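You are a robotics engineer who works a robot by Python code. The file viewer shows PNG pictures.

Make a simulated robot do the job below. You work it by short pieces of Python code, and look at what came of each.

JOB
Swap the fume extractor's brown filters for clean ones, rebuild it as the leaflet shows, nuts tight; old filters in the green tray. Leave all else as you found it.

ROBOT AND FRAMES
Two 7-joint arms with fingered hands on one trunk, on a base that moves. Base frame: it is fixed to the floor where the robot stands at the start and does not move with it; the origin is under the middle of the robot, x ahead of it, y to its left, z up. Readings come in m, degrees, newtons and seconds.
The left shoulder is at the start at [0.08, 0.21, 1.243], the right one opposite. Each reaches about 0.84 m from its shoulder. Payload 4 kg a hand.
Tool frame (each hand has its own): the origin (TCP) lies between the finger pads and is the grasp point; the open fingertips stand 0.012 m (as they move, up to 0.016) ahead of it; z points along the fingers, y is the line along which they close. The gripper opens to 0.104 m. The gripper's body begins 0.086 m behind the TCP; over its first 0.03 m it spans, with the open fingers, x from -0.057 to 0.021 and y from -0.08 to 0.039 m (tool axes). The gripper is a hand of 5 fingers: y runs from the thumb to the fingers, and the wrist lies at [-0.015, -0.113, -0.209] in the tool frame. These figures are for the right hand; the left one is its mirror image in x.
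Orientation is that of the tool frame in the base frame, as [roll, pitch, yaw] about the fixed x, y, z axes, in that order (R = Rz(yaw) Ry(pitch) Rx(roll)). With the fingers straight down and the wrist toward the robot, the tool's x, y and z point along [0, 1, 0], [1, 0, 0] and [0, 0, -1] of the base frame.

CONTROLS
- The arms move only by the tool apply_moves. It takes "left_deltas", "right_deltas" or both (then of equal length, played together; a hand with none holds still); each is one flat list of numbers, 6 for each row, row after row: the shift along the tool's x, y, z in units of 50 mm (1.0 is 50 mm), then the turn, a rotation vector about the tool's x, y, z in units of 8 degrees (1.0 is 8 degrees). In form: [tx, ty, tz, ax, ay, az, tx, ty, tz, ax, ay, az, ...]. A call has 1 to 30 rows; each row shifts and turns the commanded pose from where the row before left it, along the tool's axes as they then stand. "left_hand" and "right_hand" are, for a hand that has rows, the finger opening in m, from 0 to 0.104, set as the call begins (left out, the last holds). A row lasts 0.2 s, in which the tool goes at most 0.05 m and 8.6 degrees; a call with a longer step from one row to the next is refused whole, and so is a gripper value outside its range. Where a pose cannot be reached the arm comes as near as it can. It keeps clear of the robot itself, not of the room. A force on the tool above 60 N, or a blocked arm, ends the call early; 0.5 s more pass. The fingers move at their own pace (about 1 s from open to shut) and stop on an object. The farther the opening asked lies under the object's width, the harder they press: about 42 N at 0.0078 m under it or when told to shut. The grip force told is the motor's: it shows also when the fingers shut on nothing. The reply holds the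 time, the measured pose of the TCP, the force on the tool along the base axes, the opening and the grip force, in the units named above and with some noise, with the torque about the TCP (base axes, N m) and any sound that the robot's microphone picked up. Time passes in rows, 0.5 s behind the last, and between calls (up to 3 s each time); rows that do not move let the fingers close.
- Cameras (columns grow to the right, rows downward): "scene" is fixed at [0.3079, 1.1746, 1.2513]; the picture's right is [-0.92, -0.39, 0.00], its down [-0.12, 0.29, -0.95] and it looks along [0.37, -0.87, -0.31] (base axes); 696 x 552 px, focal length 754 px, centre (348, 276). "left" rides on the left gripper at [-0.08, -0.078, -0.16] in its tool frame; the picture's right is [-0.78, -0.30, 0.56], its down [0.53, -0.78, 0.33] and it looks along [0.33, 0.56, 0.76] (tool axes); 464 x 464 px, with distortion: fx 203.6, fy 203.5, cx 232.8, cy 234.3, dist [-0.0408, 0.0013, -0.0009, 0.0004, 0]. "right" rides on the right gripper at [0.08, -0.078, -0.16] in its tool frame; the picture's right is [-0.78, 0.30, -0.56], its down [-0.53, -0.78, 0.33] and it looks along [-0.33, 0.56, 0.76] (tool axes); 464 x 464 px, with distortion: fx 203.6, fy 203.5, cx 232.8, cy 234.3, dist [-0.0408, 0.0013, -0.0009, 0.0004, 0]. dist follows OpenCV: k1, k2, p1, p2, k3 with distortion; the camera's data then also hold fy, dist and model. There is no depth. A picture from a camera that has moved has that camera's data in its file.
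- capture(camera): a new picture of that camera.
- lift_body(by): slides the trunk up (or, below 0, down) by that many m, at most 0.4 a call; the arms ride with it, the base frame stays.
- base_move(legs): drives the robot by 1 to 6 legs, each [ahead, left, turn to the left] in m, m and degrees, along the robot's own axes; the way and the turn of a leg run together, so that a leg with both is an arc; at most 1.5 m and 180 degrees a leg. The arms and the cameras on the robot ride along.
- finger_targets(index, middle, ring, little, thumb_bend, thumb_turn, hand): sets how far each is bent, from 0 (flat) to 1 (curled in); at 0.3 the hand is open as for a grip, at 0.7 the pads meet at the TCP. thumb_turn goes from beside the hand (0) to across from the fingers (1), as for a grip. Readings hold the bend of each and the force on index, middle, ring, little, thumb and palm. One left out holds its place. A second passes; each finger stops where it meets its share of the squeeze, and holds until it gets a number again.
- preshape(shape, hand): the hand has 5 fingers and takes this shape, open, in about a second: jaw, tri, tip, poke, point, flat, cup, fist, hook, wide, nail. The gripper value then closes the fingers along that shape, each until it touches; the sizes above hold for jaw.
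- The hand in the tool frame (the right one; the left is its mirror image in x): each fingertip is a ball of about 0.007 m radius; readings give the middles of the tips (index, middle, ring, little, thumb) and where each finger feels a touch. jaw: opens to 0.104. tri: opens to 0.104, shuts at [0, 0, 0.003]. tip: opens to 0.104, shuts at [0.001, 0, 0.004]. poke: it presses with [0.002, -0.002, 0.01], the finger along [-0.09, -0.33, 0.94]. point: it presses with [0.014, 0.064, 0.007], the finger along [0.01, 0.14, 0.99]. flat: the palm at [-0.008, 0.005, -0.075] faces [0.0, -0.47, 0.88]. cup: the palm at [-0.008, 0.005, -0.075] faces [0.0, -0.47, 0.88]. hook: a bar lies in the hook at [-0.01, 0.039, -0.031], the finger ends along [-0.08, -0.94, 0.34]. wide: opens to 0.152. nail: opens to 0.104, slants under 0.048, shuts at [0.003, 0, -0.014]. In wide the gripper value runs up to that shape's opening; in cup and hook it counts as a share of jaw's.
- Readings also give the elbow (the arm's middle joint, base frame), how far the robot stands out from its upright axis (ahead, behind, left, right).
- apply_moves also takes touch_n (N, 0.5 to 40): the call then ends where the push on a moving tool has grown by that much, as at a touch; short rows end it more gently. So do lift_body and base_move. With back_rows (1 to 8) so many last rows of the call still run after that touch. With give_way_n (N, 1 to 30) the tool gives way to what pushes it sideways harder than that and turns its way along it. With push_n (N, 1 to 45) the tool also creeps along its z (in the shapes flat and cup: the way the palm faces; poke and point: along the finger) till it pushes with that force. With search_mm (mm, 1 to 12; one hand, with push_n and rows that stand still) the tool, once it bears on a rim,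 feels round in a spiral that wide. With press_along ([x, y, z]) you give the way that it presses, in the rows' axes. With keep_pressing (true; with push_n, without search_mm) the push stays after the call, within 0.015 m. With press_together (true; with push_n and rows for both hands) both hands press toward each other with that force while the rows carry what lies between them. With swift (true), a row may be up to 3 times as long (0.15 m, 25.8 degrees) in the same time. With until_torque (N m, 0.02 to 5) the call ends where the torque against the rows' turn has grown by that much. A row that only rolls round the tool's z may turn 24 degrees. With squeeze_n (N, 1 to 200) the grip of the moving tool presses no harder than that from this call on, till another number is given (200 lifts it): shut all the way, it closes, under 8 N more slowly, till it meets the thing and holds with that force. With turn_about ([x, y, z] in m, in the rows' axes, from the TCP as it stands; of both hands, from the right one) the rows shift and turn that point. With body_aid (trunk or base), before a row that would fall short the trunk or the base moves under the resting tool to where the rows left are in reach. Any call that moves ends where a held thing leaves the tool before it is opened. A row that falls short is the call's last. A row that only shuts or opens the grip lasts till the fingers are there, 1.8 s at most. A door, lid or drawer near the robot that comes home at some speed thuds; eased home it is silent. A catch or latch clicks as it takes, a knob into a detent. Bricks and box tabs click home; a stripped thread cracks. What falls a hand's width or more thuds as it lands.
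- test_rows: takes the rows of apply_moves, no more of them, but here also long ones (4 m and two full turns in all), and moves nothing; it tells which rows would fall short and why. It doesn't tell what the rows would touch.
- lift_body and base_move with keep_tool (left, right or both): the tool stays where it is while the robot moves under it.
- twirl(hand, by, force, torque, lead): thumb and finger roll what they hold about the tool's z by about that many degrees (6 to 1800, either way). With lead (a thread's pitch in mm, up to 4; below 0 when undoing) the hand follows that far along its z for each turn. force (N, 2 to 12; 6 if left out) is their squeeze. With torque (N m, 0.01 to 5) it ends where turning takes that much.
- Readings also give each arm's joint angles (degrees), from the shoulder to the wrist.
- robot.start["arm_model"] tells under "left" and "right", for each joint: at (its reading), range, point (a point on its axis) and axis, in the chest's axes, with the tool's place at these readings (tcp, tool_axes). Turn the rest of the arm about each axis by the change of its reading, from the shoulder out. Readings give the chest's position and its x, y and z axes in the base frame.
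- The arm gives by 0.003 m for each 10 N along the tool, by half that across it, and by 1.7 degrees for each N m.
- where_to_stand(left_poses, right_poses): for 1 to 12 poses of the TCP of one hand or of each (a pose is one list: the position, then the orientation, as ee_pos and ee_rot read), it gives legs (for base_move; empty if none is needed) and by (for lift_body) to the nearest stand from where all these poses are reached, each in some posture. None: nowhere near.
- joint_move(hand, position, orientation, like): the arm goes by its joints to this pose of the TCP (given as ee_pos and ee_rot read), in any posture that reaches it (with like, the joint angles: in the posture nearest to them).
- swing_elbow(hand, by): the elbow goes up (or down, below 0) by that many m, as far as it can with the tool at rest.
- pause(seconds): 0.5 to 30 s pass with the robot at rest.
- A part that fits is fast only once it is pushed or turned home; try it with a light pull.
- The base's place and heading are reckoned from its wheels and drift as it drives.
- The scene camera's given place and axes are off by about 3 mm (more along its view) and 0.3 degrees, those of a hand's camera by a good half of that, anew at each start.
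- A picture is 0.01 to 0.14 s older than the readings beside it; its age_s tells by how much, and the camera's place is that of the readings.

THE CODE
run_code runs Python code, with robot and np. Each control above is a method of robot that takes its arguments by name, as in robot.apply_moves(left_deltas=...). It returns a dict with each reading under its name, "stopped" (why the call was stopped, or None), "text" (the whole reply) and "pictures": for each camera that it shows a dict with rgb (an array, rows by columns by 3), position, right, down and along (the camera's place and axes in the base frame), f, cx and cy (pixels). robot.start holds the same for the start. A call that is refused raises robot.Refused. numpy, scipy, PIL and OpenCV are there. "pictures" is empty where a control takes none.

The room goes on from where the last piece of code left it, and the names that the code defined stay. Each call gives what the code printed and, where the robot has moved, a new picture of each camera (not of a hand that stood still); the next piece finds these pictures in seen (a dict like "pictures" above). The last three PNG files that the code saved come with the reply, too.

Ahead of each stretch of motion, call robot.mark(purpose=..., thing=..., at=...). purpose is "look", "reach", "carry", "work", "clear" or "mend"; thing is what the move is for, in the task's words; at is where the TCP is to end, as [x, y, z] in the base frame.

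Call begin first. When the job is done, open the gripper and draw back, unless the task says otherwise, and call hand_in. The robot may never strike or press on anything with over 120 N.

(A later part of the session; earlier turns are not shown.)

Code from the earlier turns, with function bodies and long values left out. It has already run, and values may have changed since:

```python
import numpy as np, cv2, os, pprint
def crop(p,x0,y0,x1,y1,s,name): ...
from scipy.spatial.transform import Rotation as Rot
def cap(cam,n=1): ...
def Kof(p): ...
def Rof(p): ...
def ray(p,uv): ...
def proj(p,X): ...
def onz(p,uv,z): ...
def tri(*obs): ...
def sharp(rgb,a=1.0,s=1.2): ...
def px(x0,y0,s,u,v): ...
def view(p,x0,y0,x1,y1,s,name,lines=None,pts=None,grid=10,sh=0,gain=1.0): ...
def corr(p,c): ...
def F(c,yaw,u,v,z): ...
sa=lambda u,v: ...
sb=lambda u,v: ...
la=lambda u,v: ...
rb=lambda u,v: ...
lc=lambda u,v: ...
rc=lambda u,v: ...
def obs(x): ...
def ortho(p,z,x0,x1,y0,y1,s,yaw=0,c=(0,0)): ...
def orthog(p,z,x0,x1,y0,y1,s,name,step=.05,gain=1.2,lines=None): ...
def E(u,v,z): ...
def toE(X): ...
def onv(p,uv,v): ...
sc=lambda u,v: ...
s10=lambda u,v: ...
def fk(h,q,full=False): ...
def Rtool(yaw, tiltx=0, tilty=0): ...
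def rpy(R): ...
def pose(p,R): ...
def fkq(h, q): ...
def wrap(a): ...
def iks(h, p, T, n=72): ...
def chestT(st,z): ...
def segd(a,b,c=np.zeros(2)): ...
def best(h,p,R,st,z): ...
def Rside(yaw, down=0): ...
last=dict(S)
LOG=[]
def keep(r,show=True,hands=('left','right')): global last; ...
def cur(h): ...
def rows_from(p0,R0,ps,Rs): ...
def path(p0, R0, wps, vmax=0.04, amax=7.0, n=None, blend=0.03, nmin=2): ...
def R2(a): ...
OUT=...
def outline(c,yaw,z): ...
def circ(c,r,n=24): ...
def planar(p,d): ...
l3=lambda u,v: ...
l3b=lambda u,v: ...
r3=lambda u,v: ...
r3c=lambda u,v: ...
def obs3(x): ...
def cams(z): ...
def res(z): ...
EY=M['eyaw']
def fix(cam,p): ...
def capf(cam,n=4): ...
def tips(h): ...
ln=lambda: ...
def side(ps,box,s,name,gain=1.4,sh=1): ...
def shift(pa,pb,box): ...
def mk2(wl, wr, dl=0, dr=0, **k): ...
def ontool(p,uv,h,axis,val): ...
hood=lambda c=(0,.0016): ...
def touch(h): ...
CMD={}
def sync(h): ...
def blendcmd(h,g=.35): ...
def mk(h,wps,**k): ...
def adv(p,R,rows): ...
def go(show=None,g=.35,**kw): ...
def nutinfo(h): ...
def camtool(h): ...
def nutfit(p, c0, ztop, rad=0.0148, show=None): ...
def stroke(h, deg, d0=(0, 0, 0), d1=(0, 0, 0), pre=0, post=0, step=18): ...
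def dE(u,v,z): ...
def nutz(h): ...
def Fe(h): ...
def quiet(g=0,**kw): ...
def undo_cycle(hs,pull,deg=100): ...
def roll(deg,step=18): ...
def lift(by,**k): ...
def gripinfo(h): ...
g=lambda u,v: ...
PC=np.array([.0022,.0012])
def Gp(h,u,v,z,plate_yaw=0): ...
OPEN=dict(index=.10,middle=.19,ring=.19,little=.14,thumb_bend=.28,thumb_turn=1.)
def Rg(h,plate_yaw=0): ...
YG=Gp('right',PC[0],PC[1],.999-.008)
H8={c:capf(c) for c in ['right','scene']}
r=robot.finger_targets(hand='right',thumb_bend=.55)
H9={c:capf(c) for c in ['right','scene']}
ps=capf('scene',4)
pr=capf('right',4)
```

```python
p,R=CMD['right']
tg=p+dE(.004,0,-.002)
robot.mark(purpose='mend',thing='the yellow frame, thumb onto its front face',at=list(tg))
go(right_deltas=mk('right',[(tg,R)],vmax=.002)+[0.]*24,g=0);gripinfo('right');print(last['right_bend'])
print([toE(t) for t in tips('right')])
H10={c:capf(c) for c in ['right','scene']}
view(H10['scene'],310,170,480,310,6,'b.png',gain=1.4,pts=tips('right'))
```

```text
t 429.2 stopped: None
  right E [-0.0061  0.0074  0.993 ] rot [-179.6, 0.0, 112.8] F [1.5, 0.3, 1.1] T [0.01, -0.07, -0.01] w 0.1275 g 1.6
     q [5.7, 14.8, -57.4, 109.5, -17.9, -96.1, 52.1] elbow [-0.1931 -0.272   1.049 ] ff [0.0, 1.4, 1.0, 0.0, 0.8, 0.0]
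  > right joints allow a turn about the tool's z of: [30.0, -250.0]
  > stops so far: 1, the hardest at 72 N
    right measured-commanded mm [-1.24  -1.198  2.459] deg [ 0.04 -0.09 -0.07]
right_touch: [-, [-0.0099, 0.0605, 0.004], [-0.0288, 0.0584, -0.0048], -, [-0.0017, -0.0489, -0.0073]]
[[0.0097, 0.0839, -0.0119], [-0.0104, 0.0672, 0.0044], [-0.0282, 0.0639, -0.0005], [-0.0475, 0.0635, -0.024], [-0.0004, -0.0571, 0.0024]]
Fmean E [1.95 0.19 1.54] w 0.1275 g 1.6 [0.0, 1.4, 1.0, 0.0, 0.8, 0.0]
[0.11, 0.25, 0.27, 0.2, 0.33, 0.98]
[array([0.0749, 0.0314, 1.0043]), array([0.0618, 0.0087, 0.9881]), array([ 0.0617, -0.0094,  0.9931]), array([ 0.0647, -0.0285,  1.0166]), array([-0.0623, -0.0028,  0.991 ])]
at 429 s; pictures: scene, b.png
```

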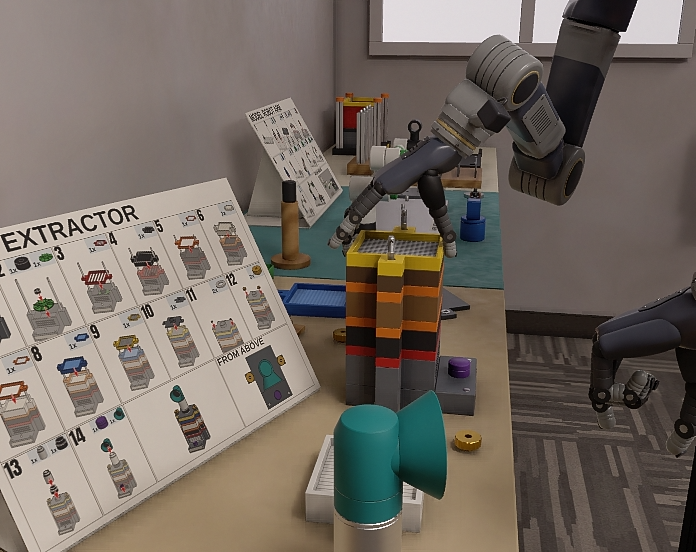

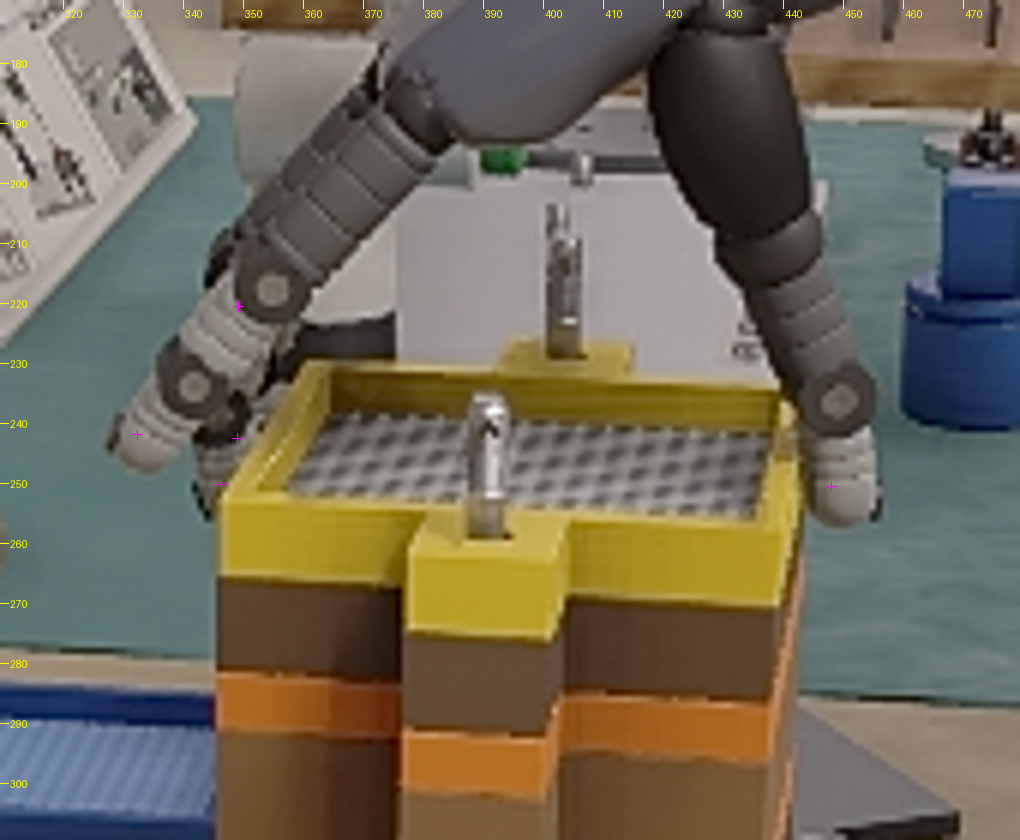

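```python
sync('right');p,R=CMD['right']
go(right_deltas=mk('right',[(p+dE(.0025,0,0),R)],vmax=.002),squeeze_n=11,g=0);gripinfo('right');print(last['right_bend'])
keep(robot.finger_targets(hand='right',middle=.45,ring=.45,thumb_bend=.6),hands=['right']);gripinfo('right');print(last['right_bend'])
print([toE(t) for t in tips('right')])
H11={c:capf(c) for c in ['right','scene']}
view(H11['scene'],310,170,480,310,6,'b.png',gain=1.4,pts=tips('right'))
```

```text
t 430.3 stopped: None
  right E [-0.0028  0.0091  0.9924] rot [-179.5, -0.1, 112.9] F [0.3, 1.6, 0.2] T [0.0, 0.0, 0.0] w 0.13 g 1.9
     q [5.9, 15.0, -57.1, 109.1, -17.5, -95.8, 51.9] elbow [-0.1943 -0.2737  1.0504] ff [0.1, 0.7, 0.8, 0.0, 2.3, 0.0]
  > right joints allow a turn about the tool's z of: [30.0, -250.0]
  > stops so far: 1, the hardest at 72 N
    right measured-commanded mm [ 0.863   1.6913 -0.6   ] deg [0.05 0.13 0.1 ]
right_touch: [-, [-0.0104, 0.0593, 0.0043], [-0.0284, 0.056, -0.0039], -, [-0.0009, -0.0506, -0.0083]]
[[0.0105, 0.0849, -0.013], [-0.0108, 0.0658, 0.0044], [-0.0274, 0.0627, -0.0002], [-0.0476, 0.0649, -0.025], [-0.0004, -0.0591, 0.0008]]
Fmean E [1.95 0.19 1.54] w 0.13 g 1.9 [0.1, 0.7, 0.8, 0.0, 2.3, 0.0]
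[0.1, 0.26, 0.28, 0.19, 0.12, 0.98]
t 431.1 stopped: None
  right E [-0.001   0.0082  0.9915] rot [-179.7, 0.0, 112.8] F [3.5, 2.4, 1.0] T [0.02, -0.08, 0.04] w 0.1338 g 2.5
     q [6.0, 15.0, -57.1, 109.2, -17.6, -95.7, 51.7] elbow [-0.1911 -0.273   1.0505] ff [0.0, 2.0, 1.8, 0.0, 0.8, 0.0]
  > stops so far: 1, the hardest at 72 N
right_touch: [-, [-0.011, 0.0577, 0.0053], [-0.0284, 0.0546, -0.0024], -, [-0.0032, -0.053, -0.0076]]
[[0.0105, 0.0849, -0.013], [-0.0107, 0.0625, 0.0054], [-0.0278, 0.0599, 0.0009], [-0.0484, 0.0676, -0.0266], [-0.0036, -0.0626, -0.0001]]
Fmean E [1.58 0.85 0.91] w 0.1338 g 2.5 [0.0, 2.0, 1.8, 0.0, 0.8, 0.0]
[0.1, 0.28, 0.3, 0.14, 0.16, 0.99]
[array([0.0809, 0.0331, 1.0041]), array([0.0624, 0.0083, 0.9858]), array([ 0.0628, -0.0089,  0.9903]), array([ 0.074 , -0.0279,  1.0177]), array([-0.0621, -0.0061,  0.9919])]
at 431 s; pictures: scene, right, b.png
```

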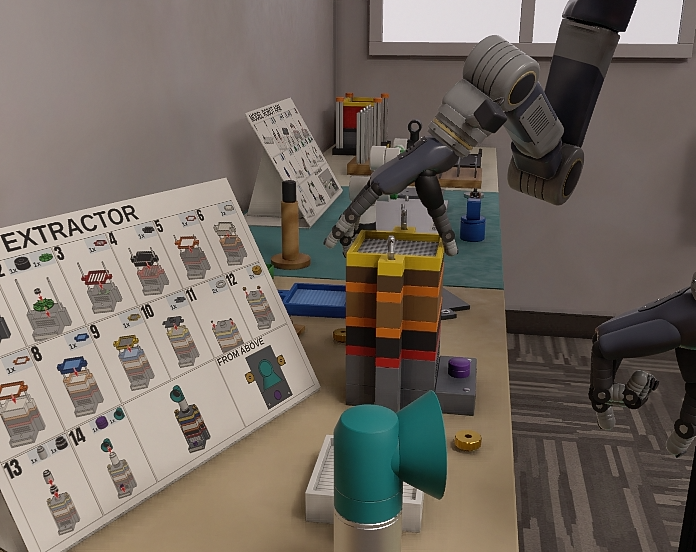

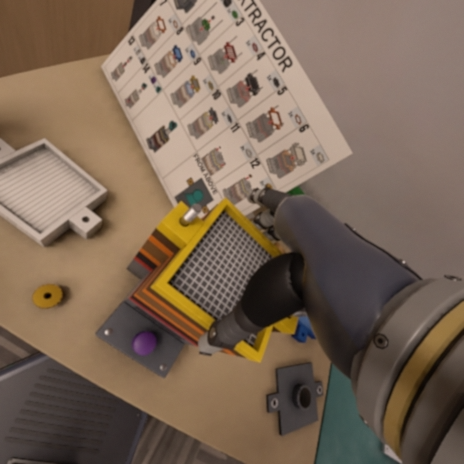

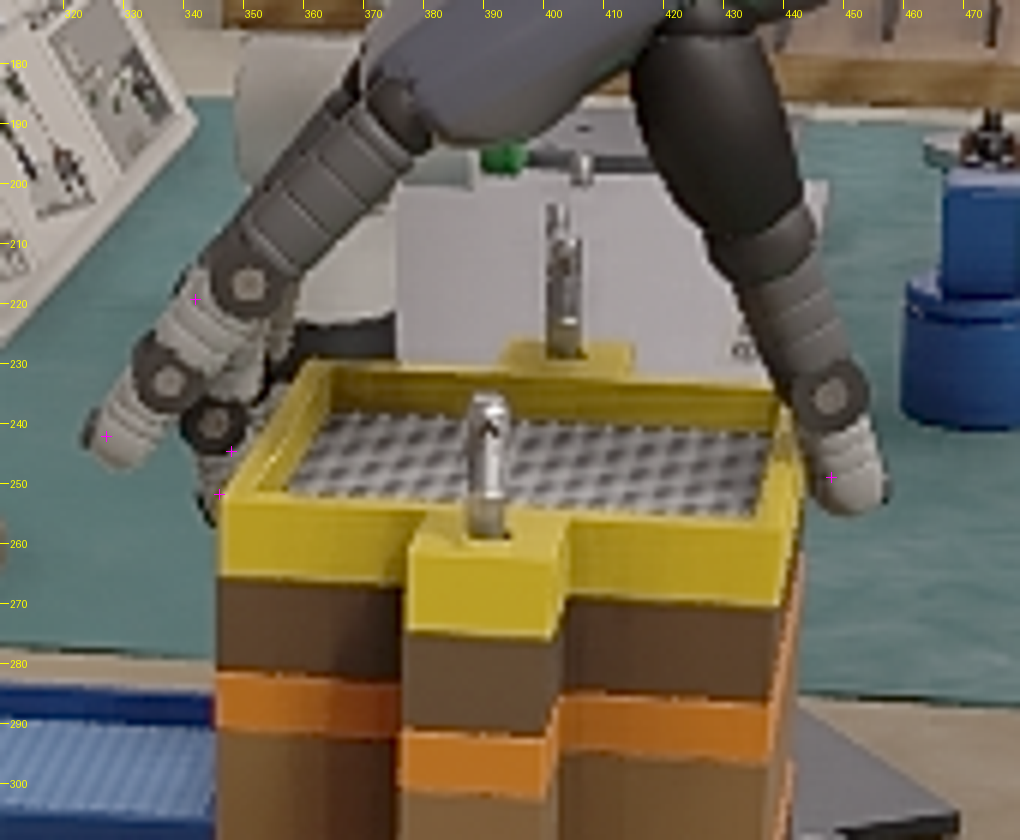

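```python
def field(t,k):
    for l in t.split('\n'):
        if l.startswith(k+':'): return l.split(':',1)[1].strip()
for i,t in enumerate(LOG):
    if not t: continue
    for h in ('left','right'):
        ff=field(t,h+'_finger forces');sh=field(t,h+'_shape')
        if ff and sh!='tip' and max(eval(ff))>1.5:
            tc=field(t,h+'_touch')
            print(i,field(t,'time_s'),h,sh,ff,'w',field(t,h+'_gripper_width'),'bend',field(t,h+'_bend'))
            if sh=='tri' and i%3==0: print('      ',field(t,h+'_fingertips'),tc)
```

```text
16 90.8 left tri [6.9, 6.6, 0.0, 0.0, 13.4, 0.0] w 0.0453 bend [0.55, 0.54, 1.0, 1.0, 0.52, 1.0]
17 96.3 left tri [7.0, 6.3, 0.0, 0.0, 13.1, 0.0] w 0.0452 bend [0.55, 0.54, 1.0, 1.0, 0.52, 1.0]
18 98.4 left tri [7.1, 7.1, 0.0, 0.1, 13.9, 0.0] w 0.0451 bend [0.55, 0.54, 1.0, 1.0, 0.54, 1.0]
       [[-0.0095, 0.0273, 0.0038], [0.0091, 0.028, 0.0042], [0.0248, -0.0046, -0.0652], [0.0375, -0.0055, -0.0702], [0.0, -0.0354, 0.0021]] [[-0.0085, 0.0224, 0.0042], [0.0079, 0.0223, 0.0032], -, -, [0.0015, -0.0297, 0.003]]
59 365.1 right wide [5.1, 1.8, 0.2, 0.1, 9.7, 0.1] w 0.1006 bend [0.31, 0.31, 0.3, 0.38, 0.07, 0.96]
61 370.3 right wide [7.4, 2.9, 0.0, 0.0, 13.5, 0.1] w 0.0402 bend [0.53, 0.53, 0.48, 0.56, 0.58, 1.0]
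62 372.3 right wide [6.6, 3.6, 0.1, 0.0, 12.3, 0.0] w 0.0384 bend [0.52, 0.53, 0.57, 0.56, 0.59, 1.0]
63 374.4 right wide [5.1, 3.4, 0.0, 0.1, 8.6, 0.0] w 0.0394 bend [0.52, 0.52, 0.57, 0.56, 0.59, 1.0]
64 376.9 right wide [7.5, 4.7, 0.0, 0.0, 12.2, 0.1] w 0.0374 bend [0.52, 0.52, 0.58, 0.57, 0.59, 1.0]
65 382.4 right wide [4.7, 3.4, 0.0, 0.0, 7.7, 0.0] w 0.0367 bend [0.52, 0.52, 0.58, 0.57, 0.6, 1.0]
66 384.1 right wide [4.4, 3.7, 0.0, 0.0, 8.2, 0.1] w 0.0368 bend [0.52, 0.52, 0.58, 0.57, 0.6, 1.0]
69 393.0 right wide [3.5, 1.6, 1.6, 0.1, 7.0, 0.1] w 0.1096 bend [0.3, 0.29, 0.31, 0.34, 0.37, 0.97]
70 395.1 right wide [4.5, 2.5, 2.1, 0.0, 10.0, 0.1] w 0.0986 bend [0.29, 0.29, 0.3, 0.33, 0.35, 0.97]
71 397.5 right wide [5.8, 1.2, 0.8, 0.0, 6.7, 0.0] w 0.1056 bend [0.29, 0.3, 0.31, 0.33, 0.37, 0.97]
72 399.4 right wide [2.7, 2.0, 2.1, 0.1, 5.3, 0.1] w 0.0988 bend [0.29, 0.29, 0.3, 0.36, 0.34, 0.97]
74 403.2 right wide [6.8, 0.0, 0.3, 0.0, 6.1, 0.0] w 0.1112 bend [0.25, 0.28, 0.3, 0.31, 0.38, 0.97]
75 405.3 right wide [3.3, 0.0, 1.4, 0.0, 2.9, 0.0] w 0.1119 bend [0.27, 0.28, 0.3, 0.31, 0.38, 0.97]
76 406.4 right wide [5.5, 0.0, 1.1, 0.1, 4.1, 0.0] w 0.112 bend [0.26, 0.28, 0.3, 0.31, 0.38, 0.97]
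79 413.1 right fingers [0.0, 1.4, 2.0, 0.0, 0.5, 0.0] w 0.1311 bend [0.13, 0.31, 0.33, 0.18, 0.19, 0.99]
81 415.5 right wide [7.0, 0.5, 0.2, 0.1, 8.3, 0.1] w 0.1235 bend [0.26, 0.3, 0.32, 0.33, 0.0, 1.0]
82 416.3 right fingers [0.1, 2.2, 1.9, 0.1, 0.6, 0.0] w 0.1183 bend [0.24, 0.32, 0.35, 0.33, 0.18, 1.0]
83 417.8 right fingers [0.0, 2.0, 1.9, 0.0, 0.7, 0.0] w 0.1242 bend [0.2, 0.33, 0.35, 0.33, 0.35, 1.0]
84 418.6 right fingers [0.1, 2.8, 2.8, 0.1, 0.7, 0.0] w 0.1285 bend [0.17, 0.32, 0.35, 0.33, 0.18, 0.99]
85 419.9 right fingers [0.0, 0.0, 0.1, 0.1, 2.0, 0.0] w 0.1291 bend [0.13, 0.23, 0.25, 0.25, 0.13, 0.96]
88 425.2 right fingers [0.0, 2.3, 2.1, 0.0, 0.0, 0.1] w 0.1278 bend [0.1, 0.25, 0.26, 0.2, 0.33, 0.97]
89 426.2 right fingers [0.1, 2.2, 2.0, 0.0, 0.1, 0.0] w 0.1274 bend [0.11, 0.25, 0.26, 0.2, 0.33, 0.97]
90 427.5 right fingers [0.0, 2.2, 2.1, 0.0, 0.0, 0.0] w 0.1249 bend [0.11, 0.25, 0.26, 0.2, 0.33, 0.98]
92 430.3 right fingers [0.1, 0.7, 0.8, 0.0, 2.3, 0.0] w 0.13 bend [0.1, 0.26, 0.28, 0.19, 0.12, 0.98]
93 431.1 right fingers [0.0, 2.0, 1.8, 0.0, 0.8, 0.0] w 0.1338 bend [0.1, 0.28, 0.3, 0.14, 0.16, 0.99]
at 431 s; pictures: none, as the robot has not moved
```

```python
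EAR=np.array([0.0019,-0.0678-0.003])   # TCP over the right ear (u,v), as the right hand feels it
hov=E(EAR[0]+.002,EAR[1],1.022)
robot.mark(purpose='mend',thing='the yellow frame, a new grip on its right ear',at=list(E(EAR[0]+.002,EAR[1],.9945)))
sync('right');p,R=CMD['right']
rows=[0.]*6+mk('right',[(p+dE(0,-.004,.022),R),(hov,Rtool(0))],vmax=.02,amax=4)
print(len(rows)//6, robot.test_rows(right_deltas=rows)['text'])
go(right_deltas=rows,right_hand=.132)
keep(robot.preshape(shape='tri',hand='right'),hands=['right']);gripinfo('right')
H12={c:capf(c) for c in ['right','scene']}
view(H12['scene'],310,130,500,310,5,'b.png',gain=1.4,pts=tips('right'))
```

```text
8 every row is in reach
right fingertips at the last pose, as now bent (base frame): [[0.694, 0.28, 1.035], [0.677, 0.254, 1.017], [0.678, 0.237, 1.021], [0.691, 0.218, 1.049], [0.553, 0.234, 1.022]]
t 433.9 stopped: None
  right E [ 0.0022 -0.0707  1.0224] rot [-179.6, -0.1, 103.3] F [-0.2, -0.1, 0.6] T [0.03, -0.01, -0.01] w 0.1324 g 0.2
     q [14.7, 6.4, -53.2, 121.5, -23.9, -100.7, 43.6] elbow [-0.2416 -0.2833  1.0423] ff [0.0, 0.0, 0.0, 0.1, 0.0, 0.0]
  > right joints allow a turn about the tool's z of: [20.0, -260.0]
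  > stops so far: 1, the hardest at 72 N
    right measured-commanded mm [-1.6547  0.13    0.4   ] deg [0.01 0.41 0.39]
t 434.8 stopped: None
  right E [ 0.0018 -0.0717  1.0224] rot [-179.6, 0.1, 102.8] F [0.3, 0.0, 0.6] T [0.02, 0.04, -0.01] w 0.0974 g 0.0
     q [14.5, 6.5, -53.2, 121.4, -24.2, -101.0, 44.0] elbow [-0.2397 -0.2838  1.042 ] ff [0.0, 0.1, 0.0, 0.0, 0.1, 0.0]
  > stops so far: 1, the hardest at 72 N
None
[[0.0086, 0.058, 0.0027], [-0.0093, 0.06, 0.0046], [-0.0244, -0.0069, -0.0501], [-0.0368, -0.0076, -0.0559], [0.002, -0.06, 0.0013]]
Fmean E [1.58 0.85 0.91] w 0.0974 g 0.0 [0.0, 0.1, 0.0, 0.0, 0.1, 0.0]
at 435 s; pictures: scene, right, b.png
```

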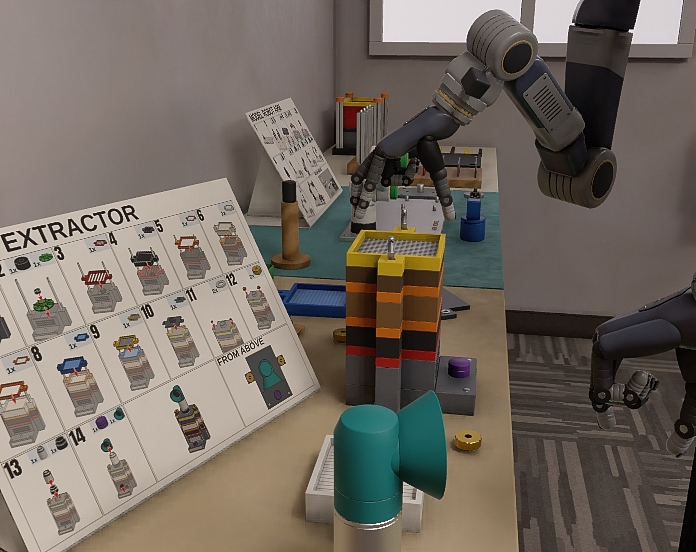

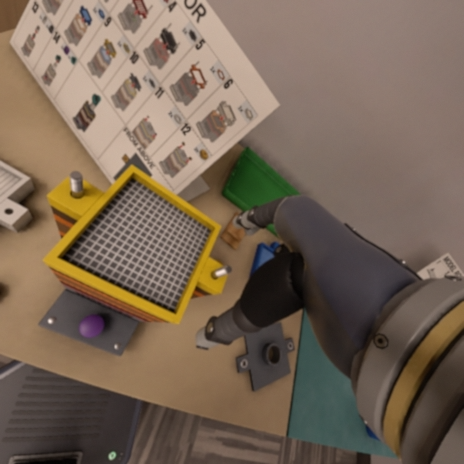

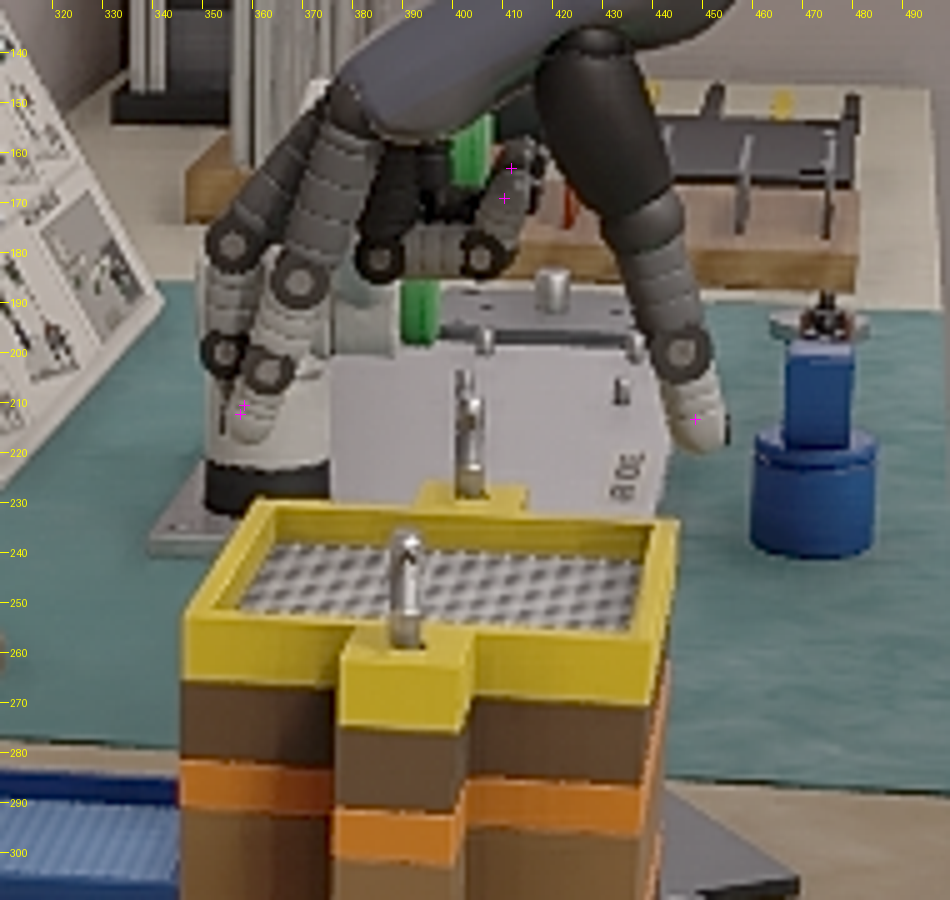

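```python
def plate(c,yaw,z):  # c in E, yaw rel. bench
    return outline(E(c[0],c[1],0)[:2],EY+yaw,z)
def holes(c,yaw,z,r=.0046):
    return [circ(F(E(c[0],c[1],0)[:2],EY+yaw,0,s*.069,z),r) for s in (1,-1)]
view(H12['right'],30,150,250,340,5,'a.png',lines=[plate((.0005,.0005),0,.999)]+holes((.0005,.0005),0,1.025,.004),gain=1.2,sh=1)
view(H12['right'],170,235,245,310,12,'b.png',lines=[plate((.0005,.0005),0,.999)]+holes((.0005,.0005),0,1.025,.004),gain=1.2,sh=1)
print(toE(CMD['right'][0]),toE(cur('right')[0]))
```

```text
[ 0.0033 -0.0708  1.0221] [ 0.0018 -0.0717  1.0224]
at 435 s; pictures: a.png, b.png
```

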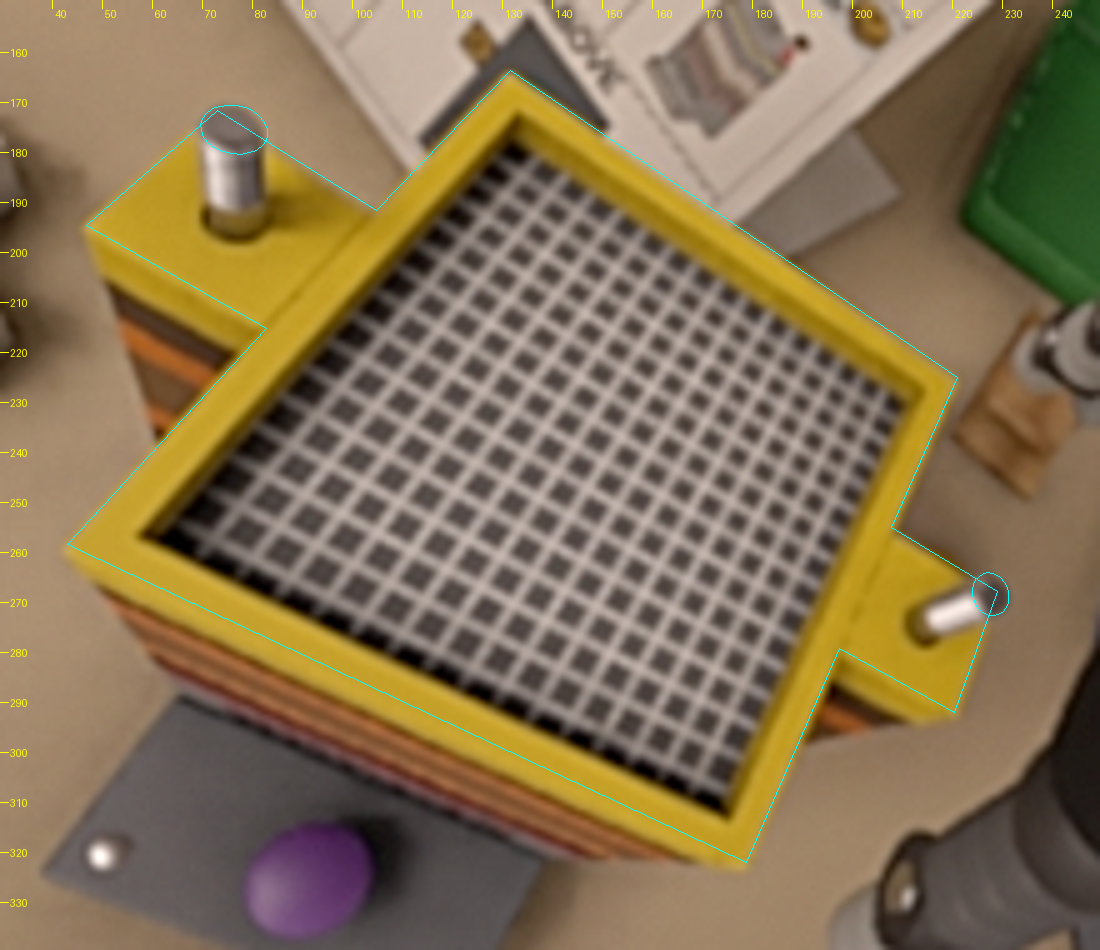

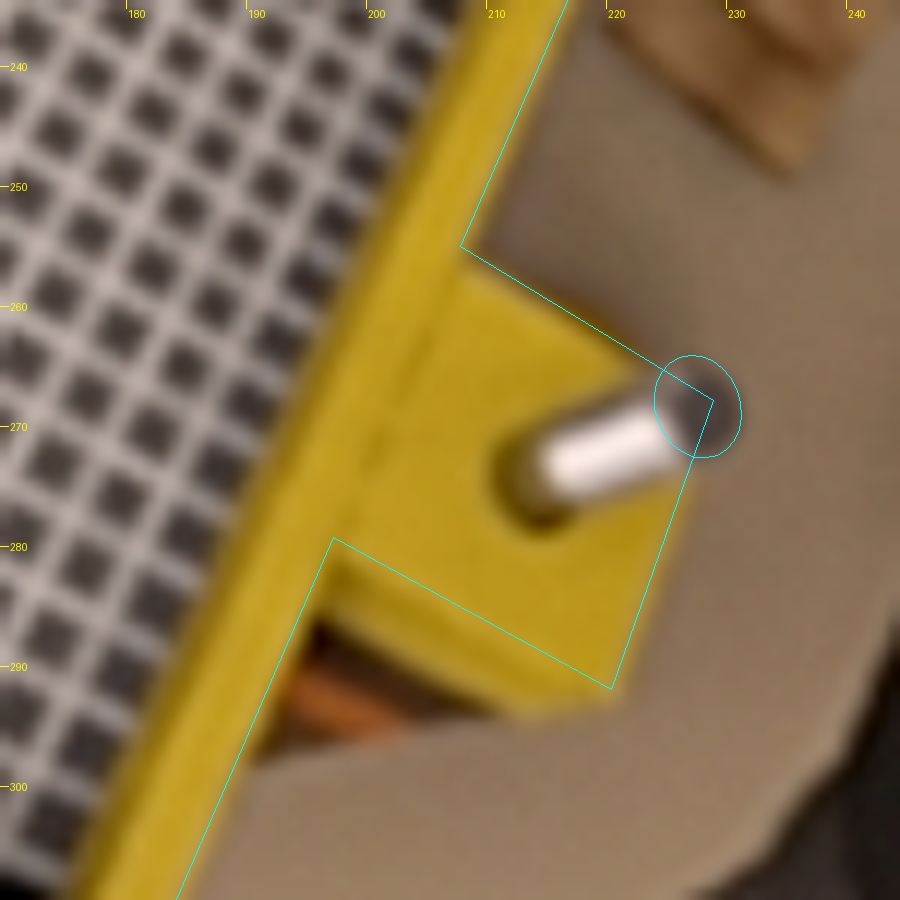

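```python
tg=E(.0035,-.0708,.9945)
robot.mark(purpose='reach',thing='the yellow frame, by its right ear',at=list(tg))
r=go(right_deltas=mk('right',[(tg,Rtool(0))],vmax=.007)+[0.]*6,right_hand=.046,touch_n=5);gripinfo('right')
if not r['stopped']:
    go(right_deltas=[0.]*24,right_hand=0.,squeeze_n=28,g=0);gripinfo('right');print(last['right_bend'])
print([toE(t) for t in tips('right')])
H13={c:capf(c) for c in ['right','scene']}
view(H13['scene'],320,170,480,310,6,'b.png',gain=1.4,pts=tips('right'))
view(H13['right'],130,170,290,330,6,'a.png',gain=1.3,sh=1,pts=tips('right'))
```

```text
t 436.9 stopped: None
  right E [ 0.0021 -0.0714  0.9956] rot [-179.6, 0.1, 102.8] F [-0.1, 0.6, 0.0] T [0.0, 0.0, 0.02] w 0.0453 g 0.0
     q [16.1, 0.2, -52.3, 118.7, -27.5, -93.2, 42.8] elbow [-0.2745 -0.283   1.0431] ff [0.0, 0.0, 0.0, 0.0, 0.0, 0.0]
  > right joints allow a turn about the tool's z of: [30.0, -260.0]
  > stops so far: 1, the hardest at 72 N
    right measured-commanded mm [-1.4334 -0.6498  1.1   ] deg [-0.19  0.37 -0.11]
None
[[0.0087, 0.0298, 0.0045], [-0.0093, 0.03, 0.0038], [-0.0246, -0.0073, -0.0542], [-0.0374, -0.008, -0.0605], [-0.0003, -0.0305, 0.0028]]
Fmean E [1.58 0.85 0.91] w 0.0453 g 0.0 [0.0, 0.0, 0.0, 0.0, 0.0, 0.0]
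t 439.1 stopped: None
  right E [ 0.0022 -0.0713  0.9954] rot [-179.6, 0.1, 102.8] F [0.5, 0.3, 0.6] T [-0.05, -0.02, -0.01] w 0.0197 g 27.9
     q [16.0, 0.2, -52.3, 118.7, -27.5, -93.1, 42.8] elbow [-0.2745 -0.283   1.0431] ff [14.5, 13.5, 0.0, 0.0, 27.4, 0.0]
  > right joints allow a turn about the tool's z of: [30.0, -260.0]
  > stops so far: 1, the hardest at 72 N
    right measured-commanded mm [-0.7896 -0.2498  0.515 ] deg [-0.12  0.24 -0.07]
right_touch: [[0.0086, 0.0148, 0.0045], [-0.009, 0.0146, 0.0035], -, -, [-0.0003, -0.0145, 0.0027]]
[[0.0092, 0.0177, 0.0036], [-0.0093, 0.0182, 0.0037], [-0.0243, -0.0072, -0.063], [-0.0357, -0.0067, -0.0688], [-0.0004, -0.0191, 0.0026]]
Fmean E [ 0.41 -0.23  0.1 ] w 0.0197 g 27.9 [14.5, 13.5, 0.0, 0.0, 27.4, 0.0]
[0.62, 0.62, 1.0, 1.0, 0.61, 1.0]
[array([ 0.0199, -0.0621,  0.9917]), array([ 0.0204, -0.0806,  0.9916]), array([-0.0046, -0.0955,  1.0585]), array([-0.0041, -0.1068,  1.0643]), array([-0.0169, -0.0716,  0.9929])]
at 439 s; pictures: scene, right, b.png, a.png
```

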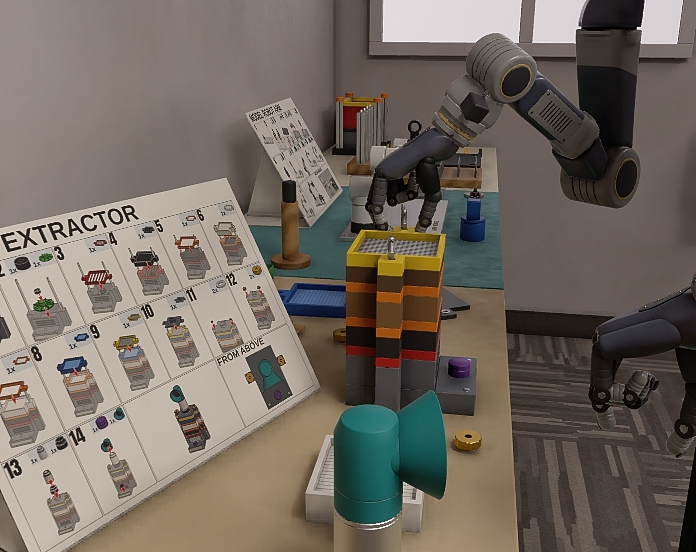

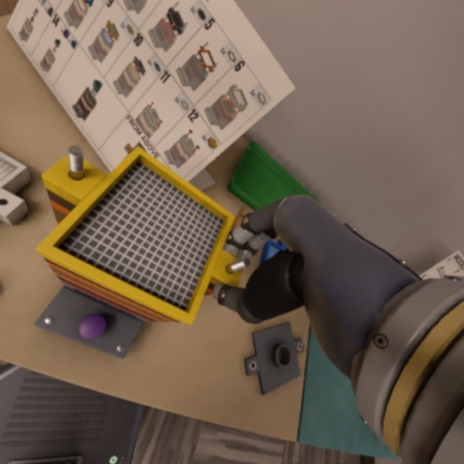

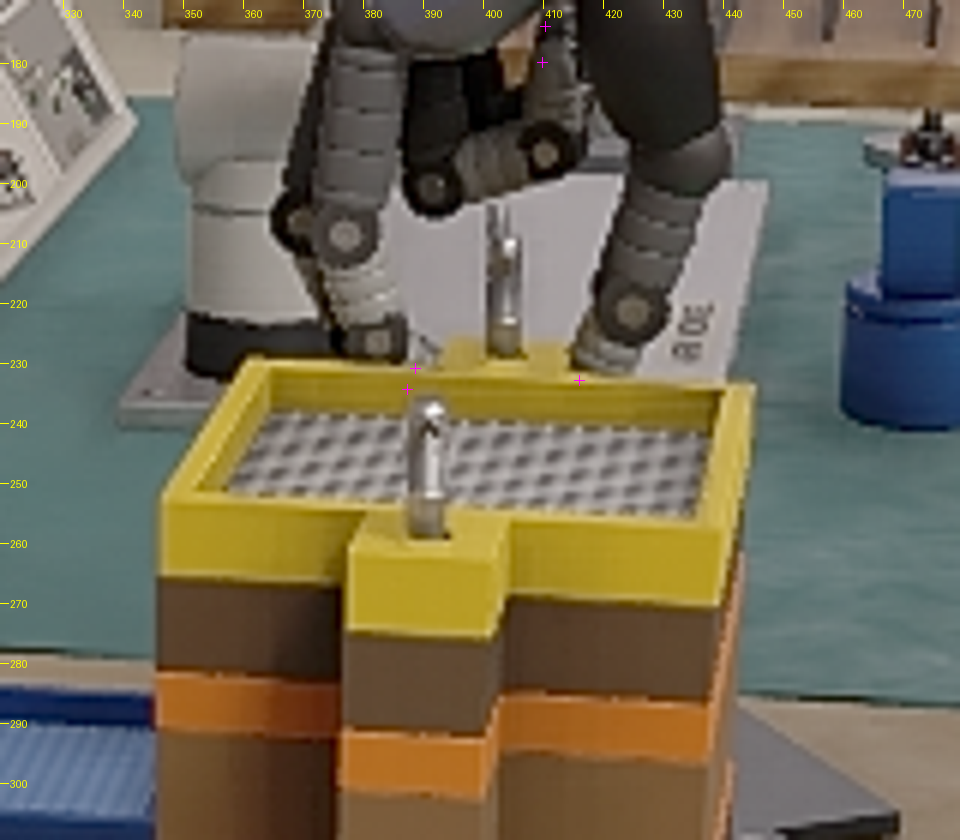

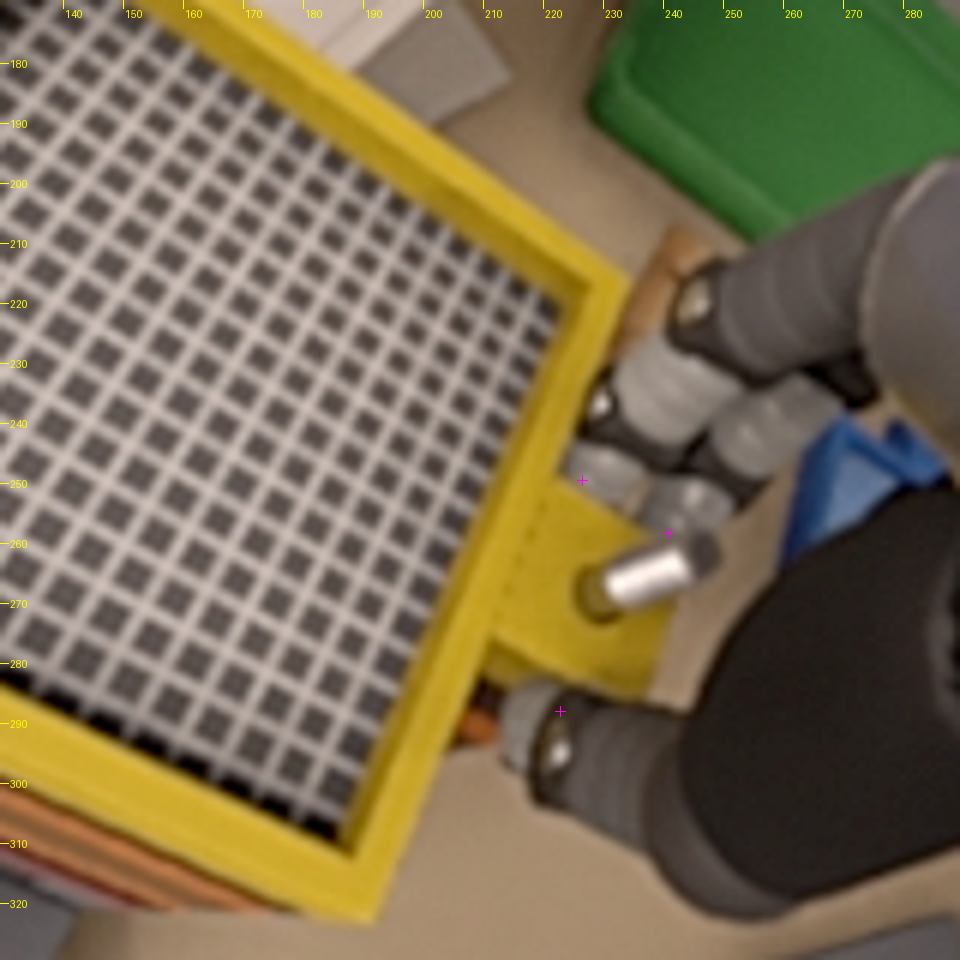

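```python
YEL_grip=(CMD['right'][0].copy(),CMD['right'][1].copy())
robot.mark(purpose='carry',thing='the yellow frame',at=list(E(-.02,-.25,.813)))
p,R=CMD['right']
r=go(right_deltas=mk('right',[(p+[0,0,.025],R)],vmax=.005)+[0.]*12,touch_n=6,g=.1);gripinfo('right');print(last['right_bend'])
H14={c:capf(c) for c in ['right','scene']}
dz=cur('right')[0][2]-.9954
view(H14['scene'],320,150,480,310,6,'b.png',gain=1.4,lines=[plate((.0005,.0005),0,.999+dz)])
side([H13['right'],H14['right']],(30,130,260,340),3,'a.png')
```

```text
t 440.7 stopped: stopped in row 6 (right hand): the force on the tool changed by as much as was asked; the commanded pose now lies on the row's line, as far along as the tool got
  right E [ 0.0023 -0.0709  1.0069] rot [-179.6, 0.1, 102.8] F [-0.5, -0.4, -1.8] T [-0.09, -0.03, -0.01] w 0.019 g 28.3
     q [15.0, 3.1, -52.7, 119.8, -26.1, -96.8, 43.5] elbow [-0.2569 -0.2813  1.0412] ff [13.8, 13.6, 0.0, 0.0, 28.2, 0.1]
  > right joints allow a turn about the tool's z of: [20.0, -260.0]
  > stops so far: 1, the hardest at 72 N
  > stopped in row 6 (right hand): the force on the tool changed by as much as was asked; the commanded pose now lies on the row's line, as far along as the tool got
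right_touch: [[0.0086, 0.0124, 0.0043], [-0.0092, 0.0133, 0.004], -, -, [0.0001, -0.0145, 0.0025]]
[[0.009, 0.0169, 0.0037], [-0.0089, 0.0167, 0.0037], [-0.0246, -0.0044, -0.0651], [-0.0368, -0.0042, -0.0713], [-0.0004, -0.0191, 0.0026]]
Fmean E [ 0.41 -0.23  0.1 ] w 0.019 g 28.3 [13.8, 13.6, 0.0, 0.0, 28.2, 0.1]
[0.62, 0.62, 1.0, 1.0, 0.61, 1.0]
at 441 s; pictures: scene, right, b.png, a.png
```

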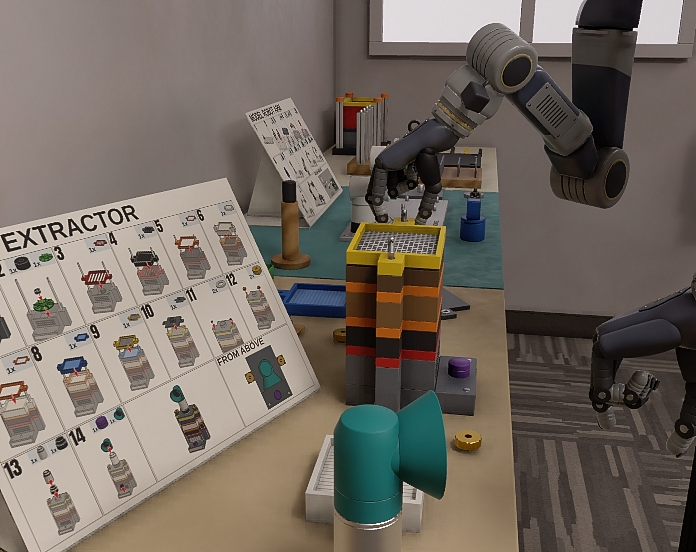

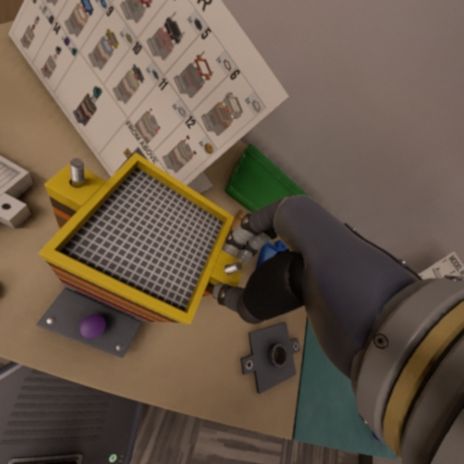

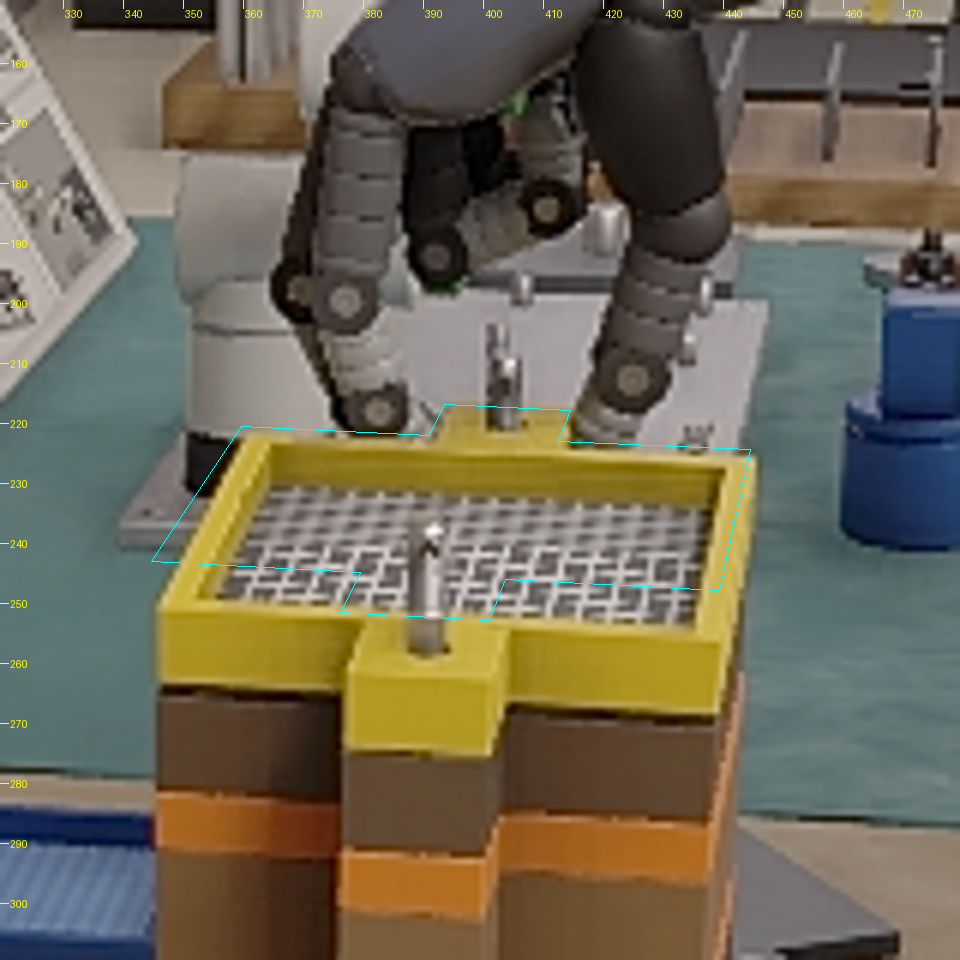

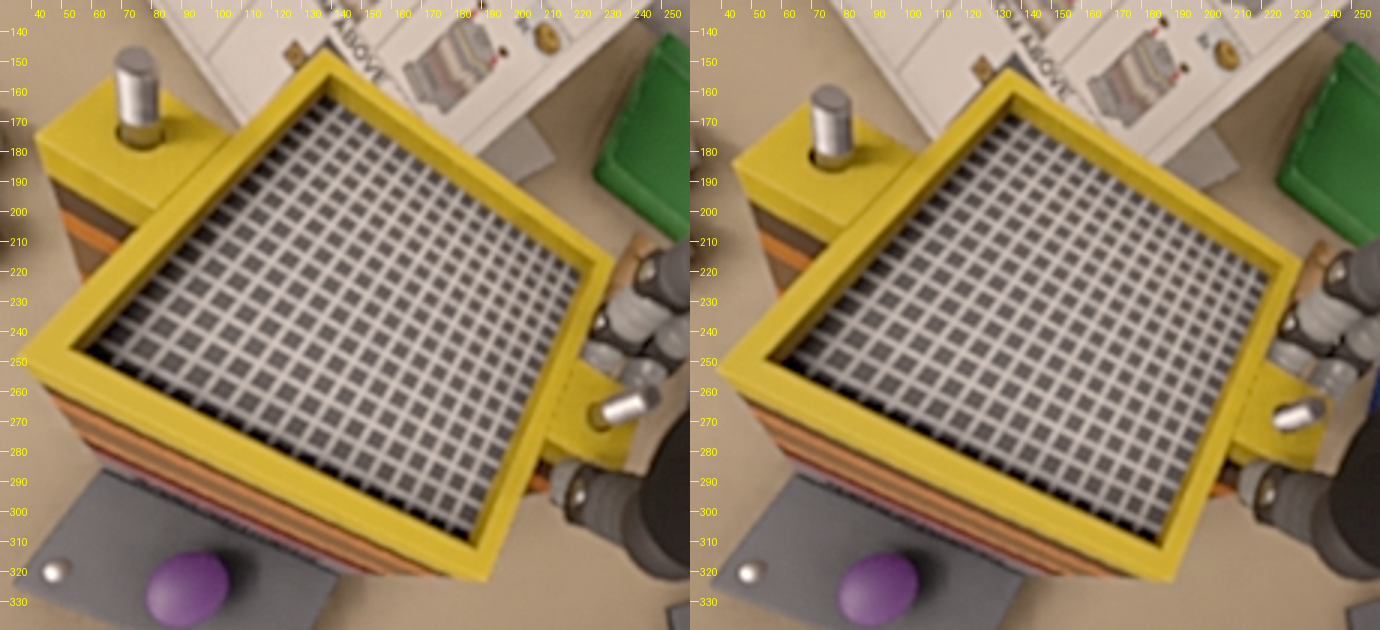

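```python
U=dE(1,0,0);V=dE(0,1,0)
def rotabout(p,R,c,axis,deg):
    Q=Rot.from_rotvec(np.array(axis)*np.radians(deg)).as_matrix();return c+Q@(p-c),Q@R
p,R=CMD['right'];print(toE(p))
c=p+dE(0,.002,-.004)
p2,R2_=rotabout(p,R,c,U,5.)
r=go(right_deltas=mk('right',[(p2,R2_)],vmax=.005,amax=1.5)+[0.]*18,g=.1);gripinfo('right');print(last['right_bend'])
H15={c:capf(c) for c in ['right','scene']}
dz=cur('right')[0][2]-.9954
view(H15['scene'],320,150,480,310,6,'b.png',gain=1.4,lines=[plate((.0005,.0005),0,.999+dz)])
side([H13['right'],H14['right'],H15['right']],(30,130,260,340),2.4,'a.png')
```

```text
[ 0.0023 -0.0709  1.0069]
t 442.3 stopped: None
  right E [ 0.0022 -0.0714  1.0065] rot [179.9, -4.6, 103.0] F [0.0, 1.1, -2.3] T [-0.12, -0.02, 0.04] w 0.019 g 28.0
     q [17.6, -2.4, -50.0, 122.2, -24.7, -90.1, 40.8] elbow [-0.2857 -0.2822  1.0457] ff [13.5, 14.9, 0.0, 0.0, 27.6, 0.1]
  > right joints allow a turn about the tool's z of: [30.0, -260.0]
  > stops so far: 1, the hardest at 72 N
    right measured-commanded mm [-0.1117 -0.1463 -0.2105] deg [-0.18 -0.56  0.16]
right_touch: [[0.0091, 0.0123, 0.0042], [-0.0095, 0.0138, 0.0033], -, -, [-0.0002, -0.0153, 0.0032]]
[[0.009, 0.0169, 0.0037], [-0.0089, 0.0169, 0.0034], [-0.0246, -0.0044, -0.0651], [-0.0368, -0.0042, -0.0713], [-0.0004, -0.0191, 0.0026]]
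Fmean E [ 0.37  1.14 -1.79] w 0.019 g 28.0 [13.5, 14.9, 0.0, 0.0, 27.6, 0.1]
[0.62, 0.63, 1.0, 1.0, 0.61, 1.0]
at 442 s; pictures: scene, right, b.png, a.png
```

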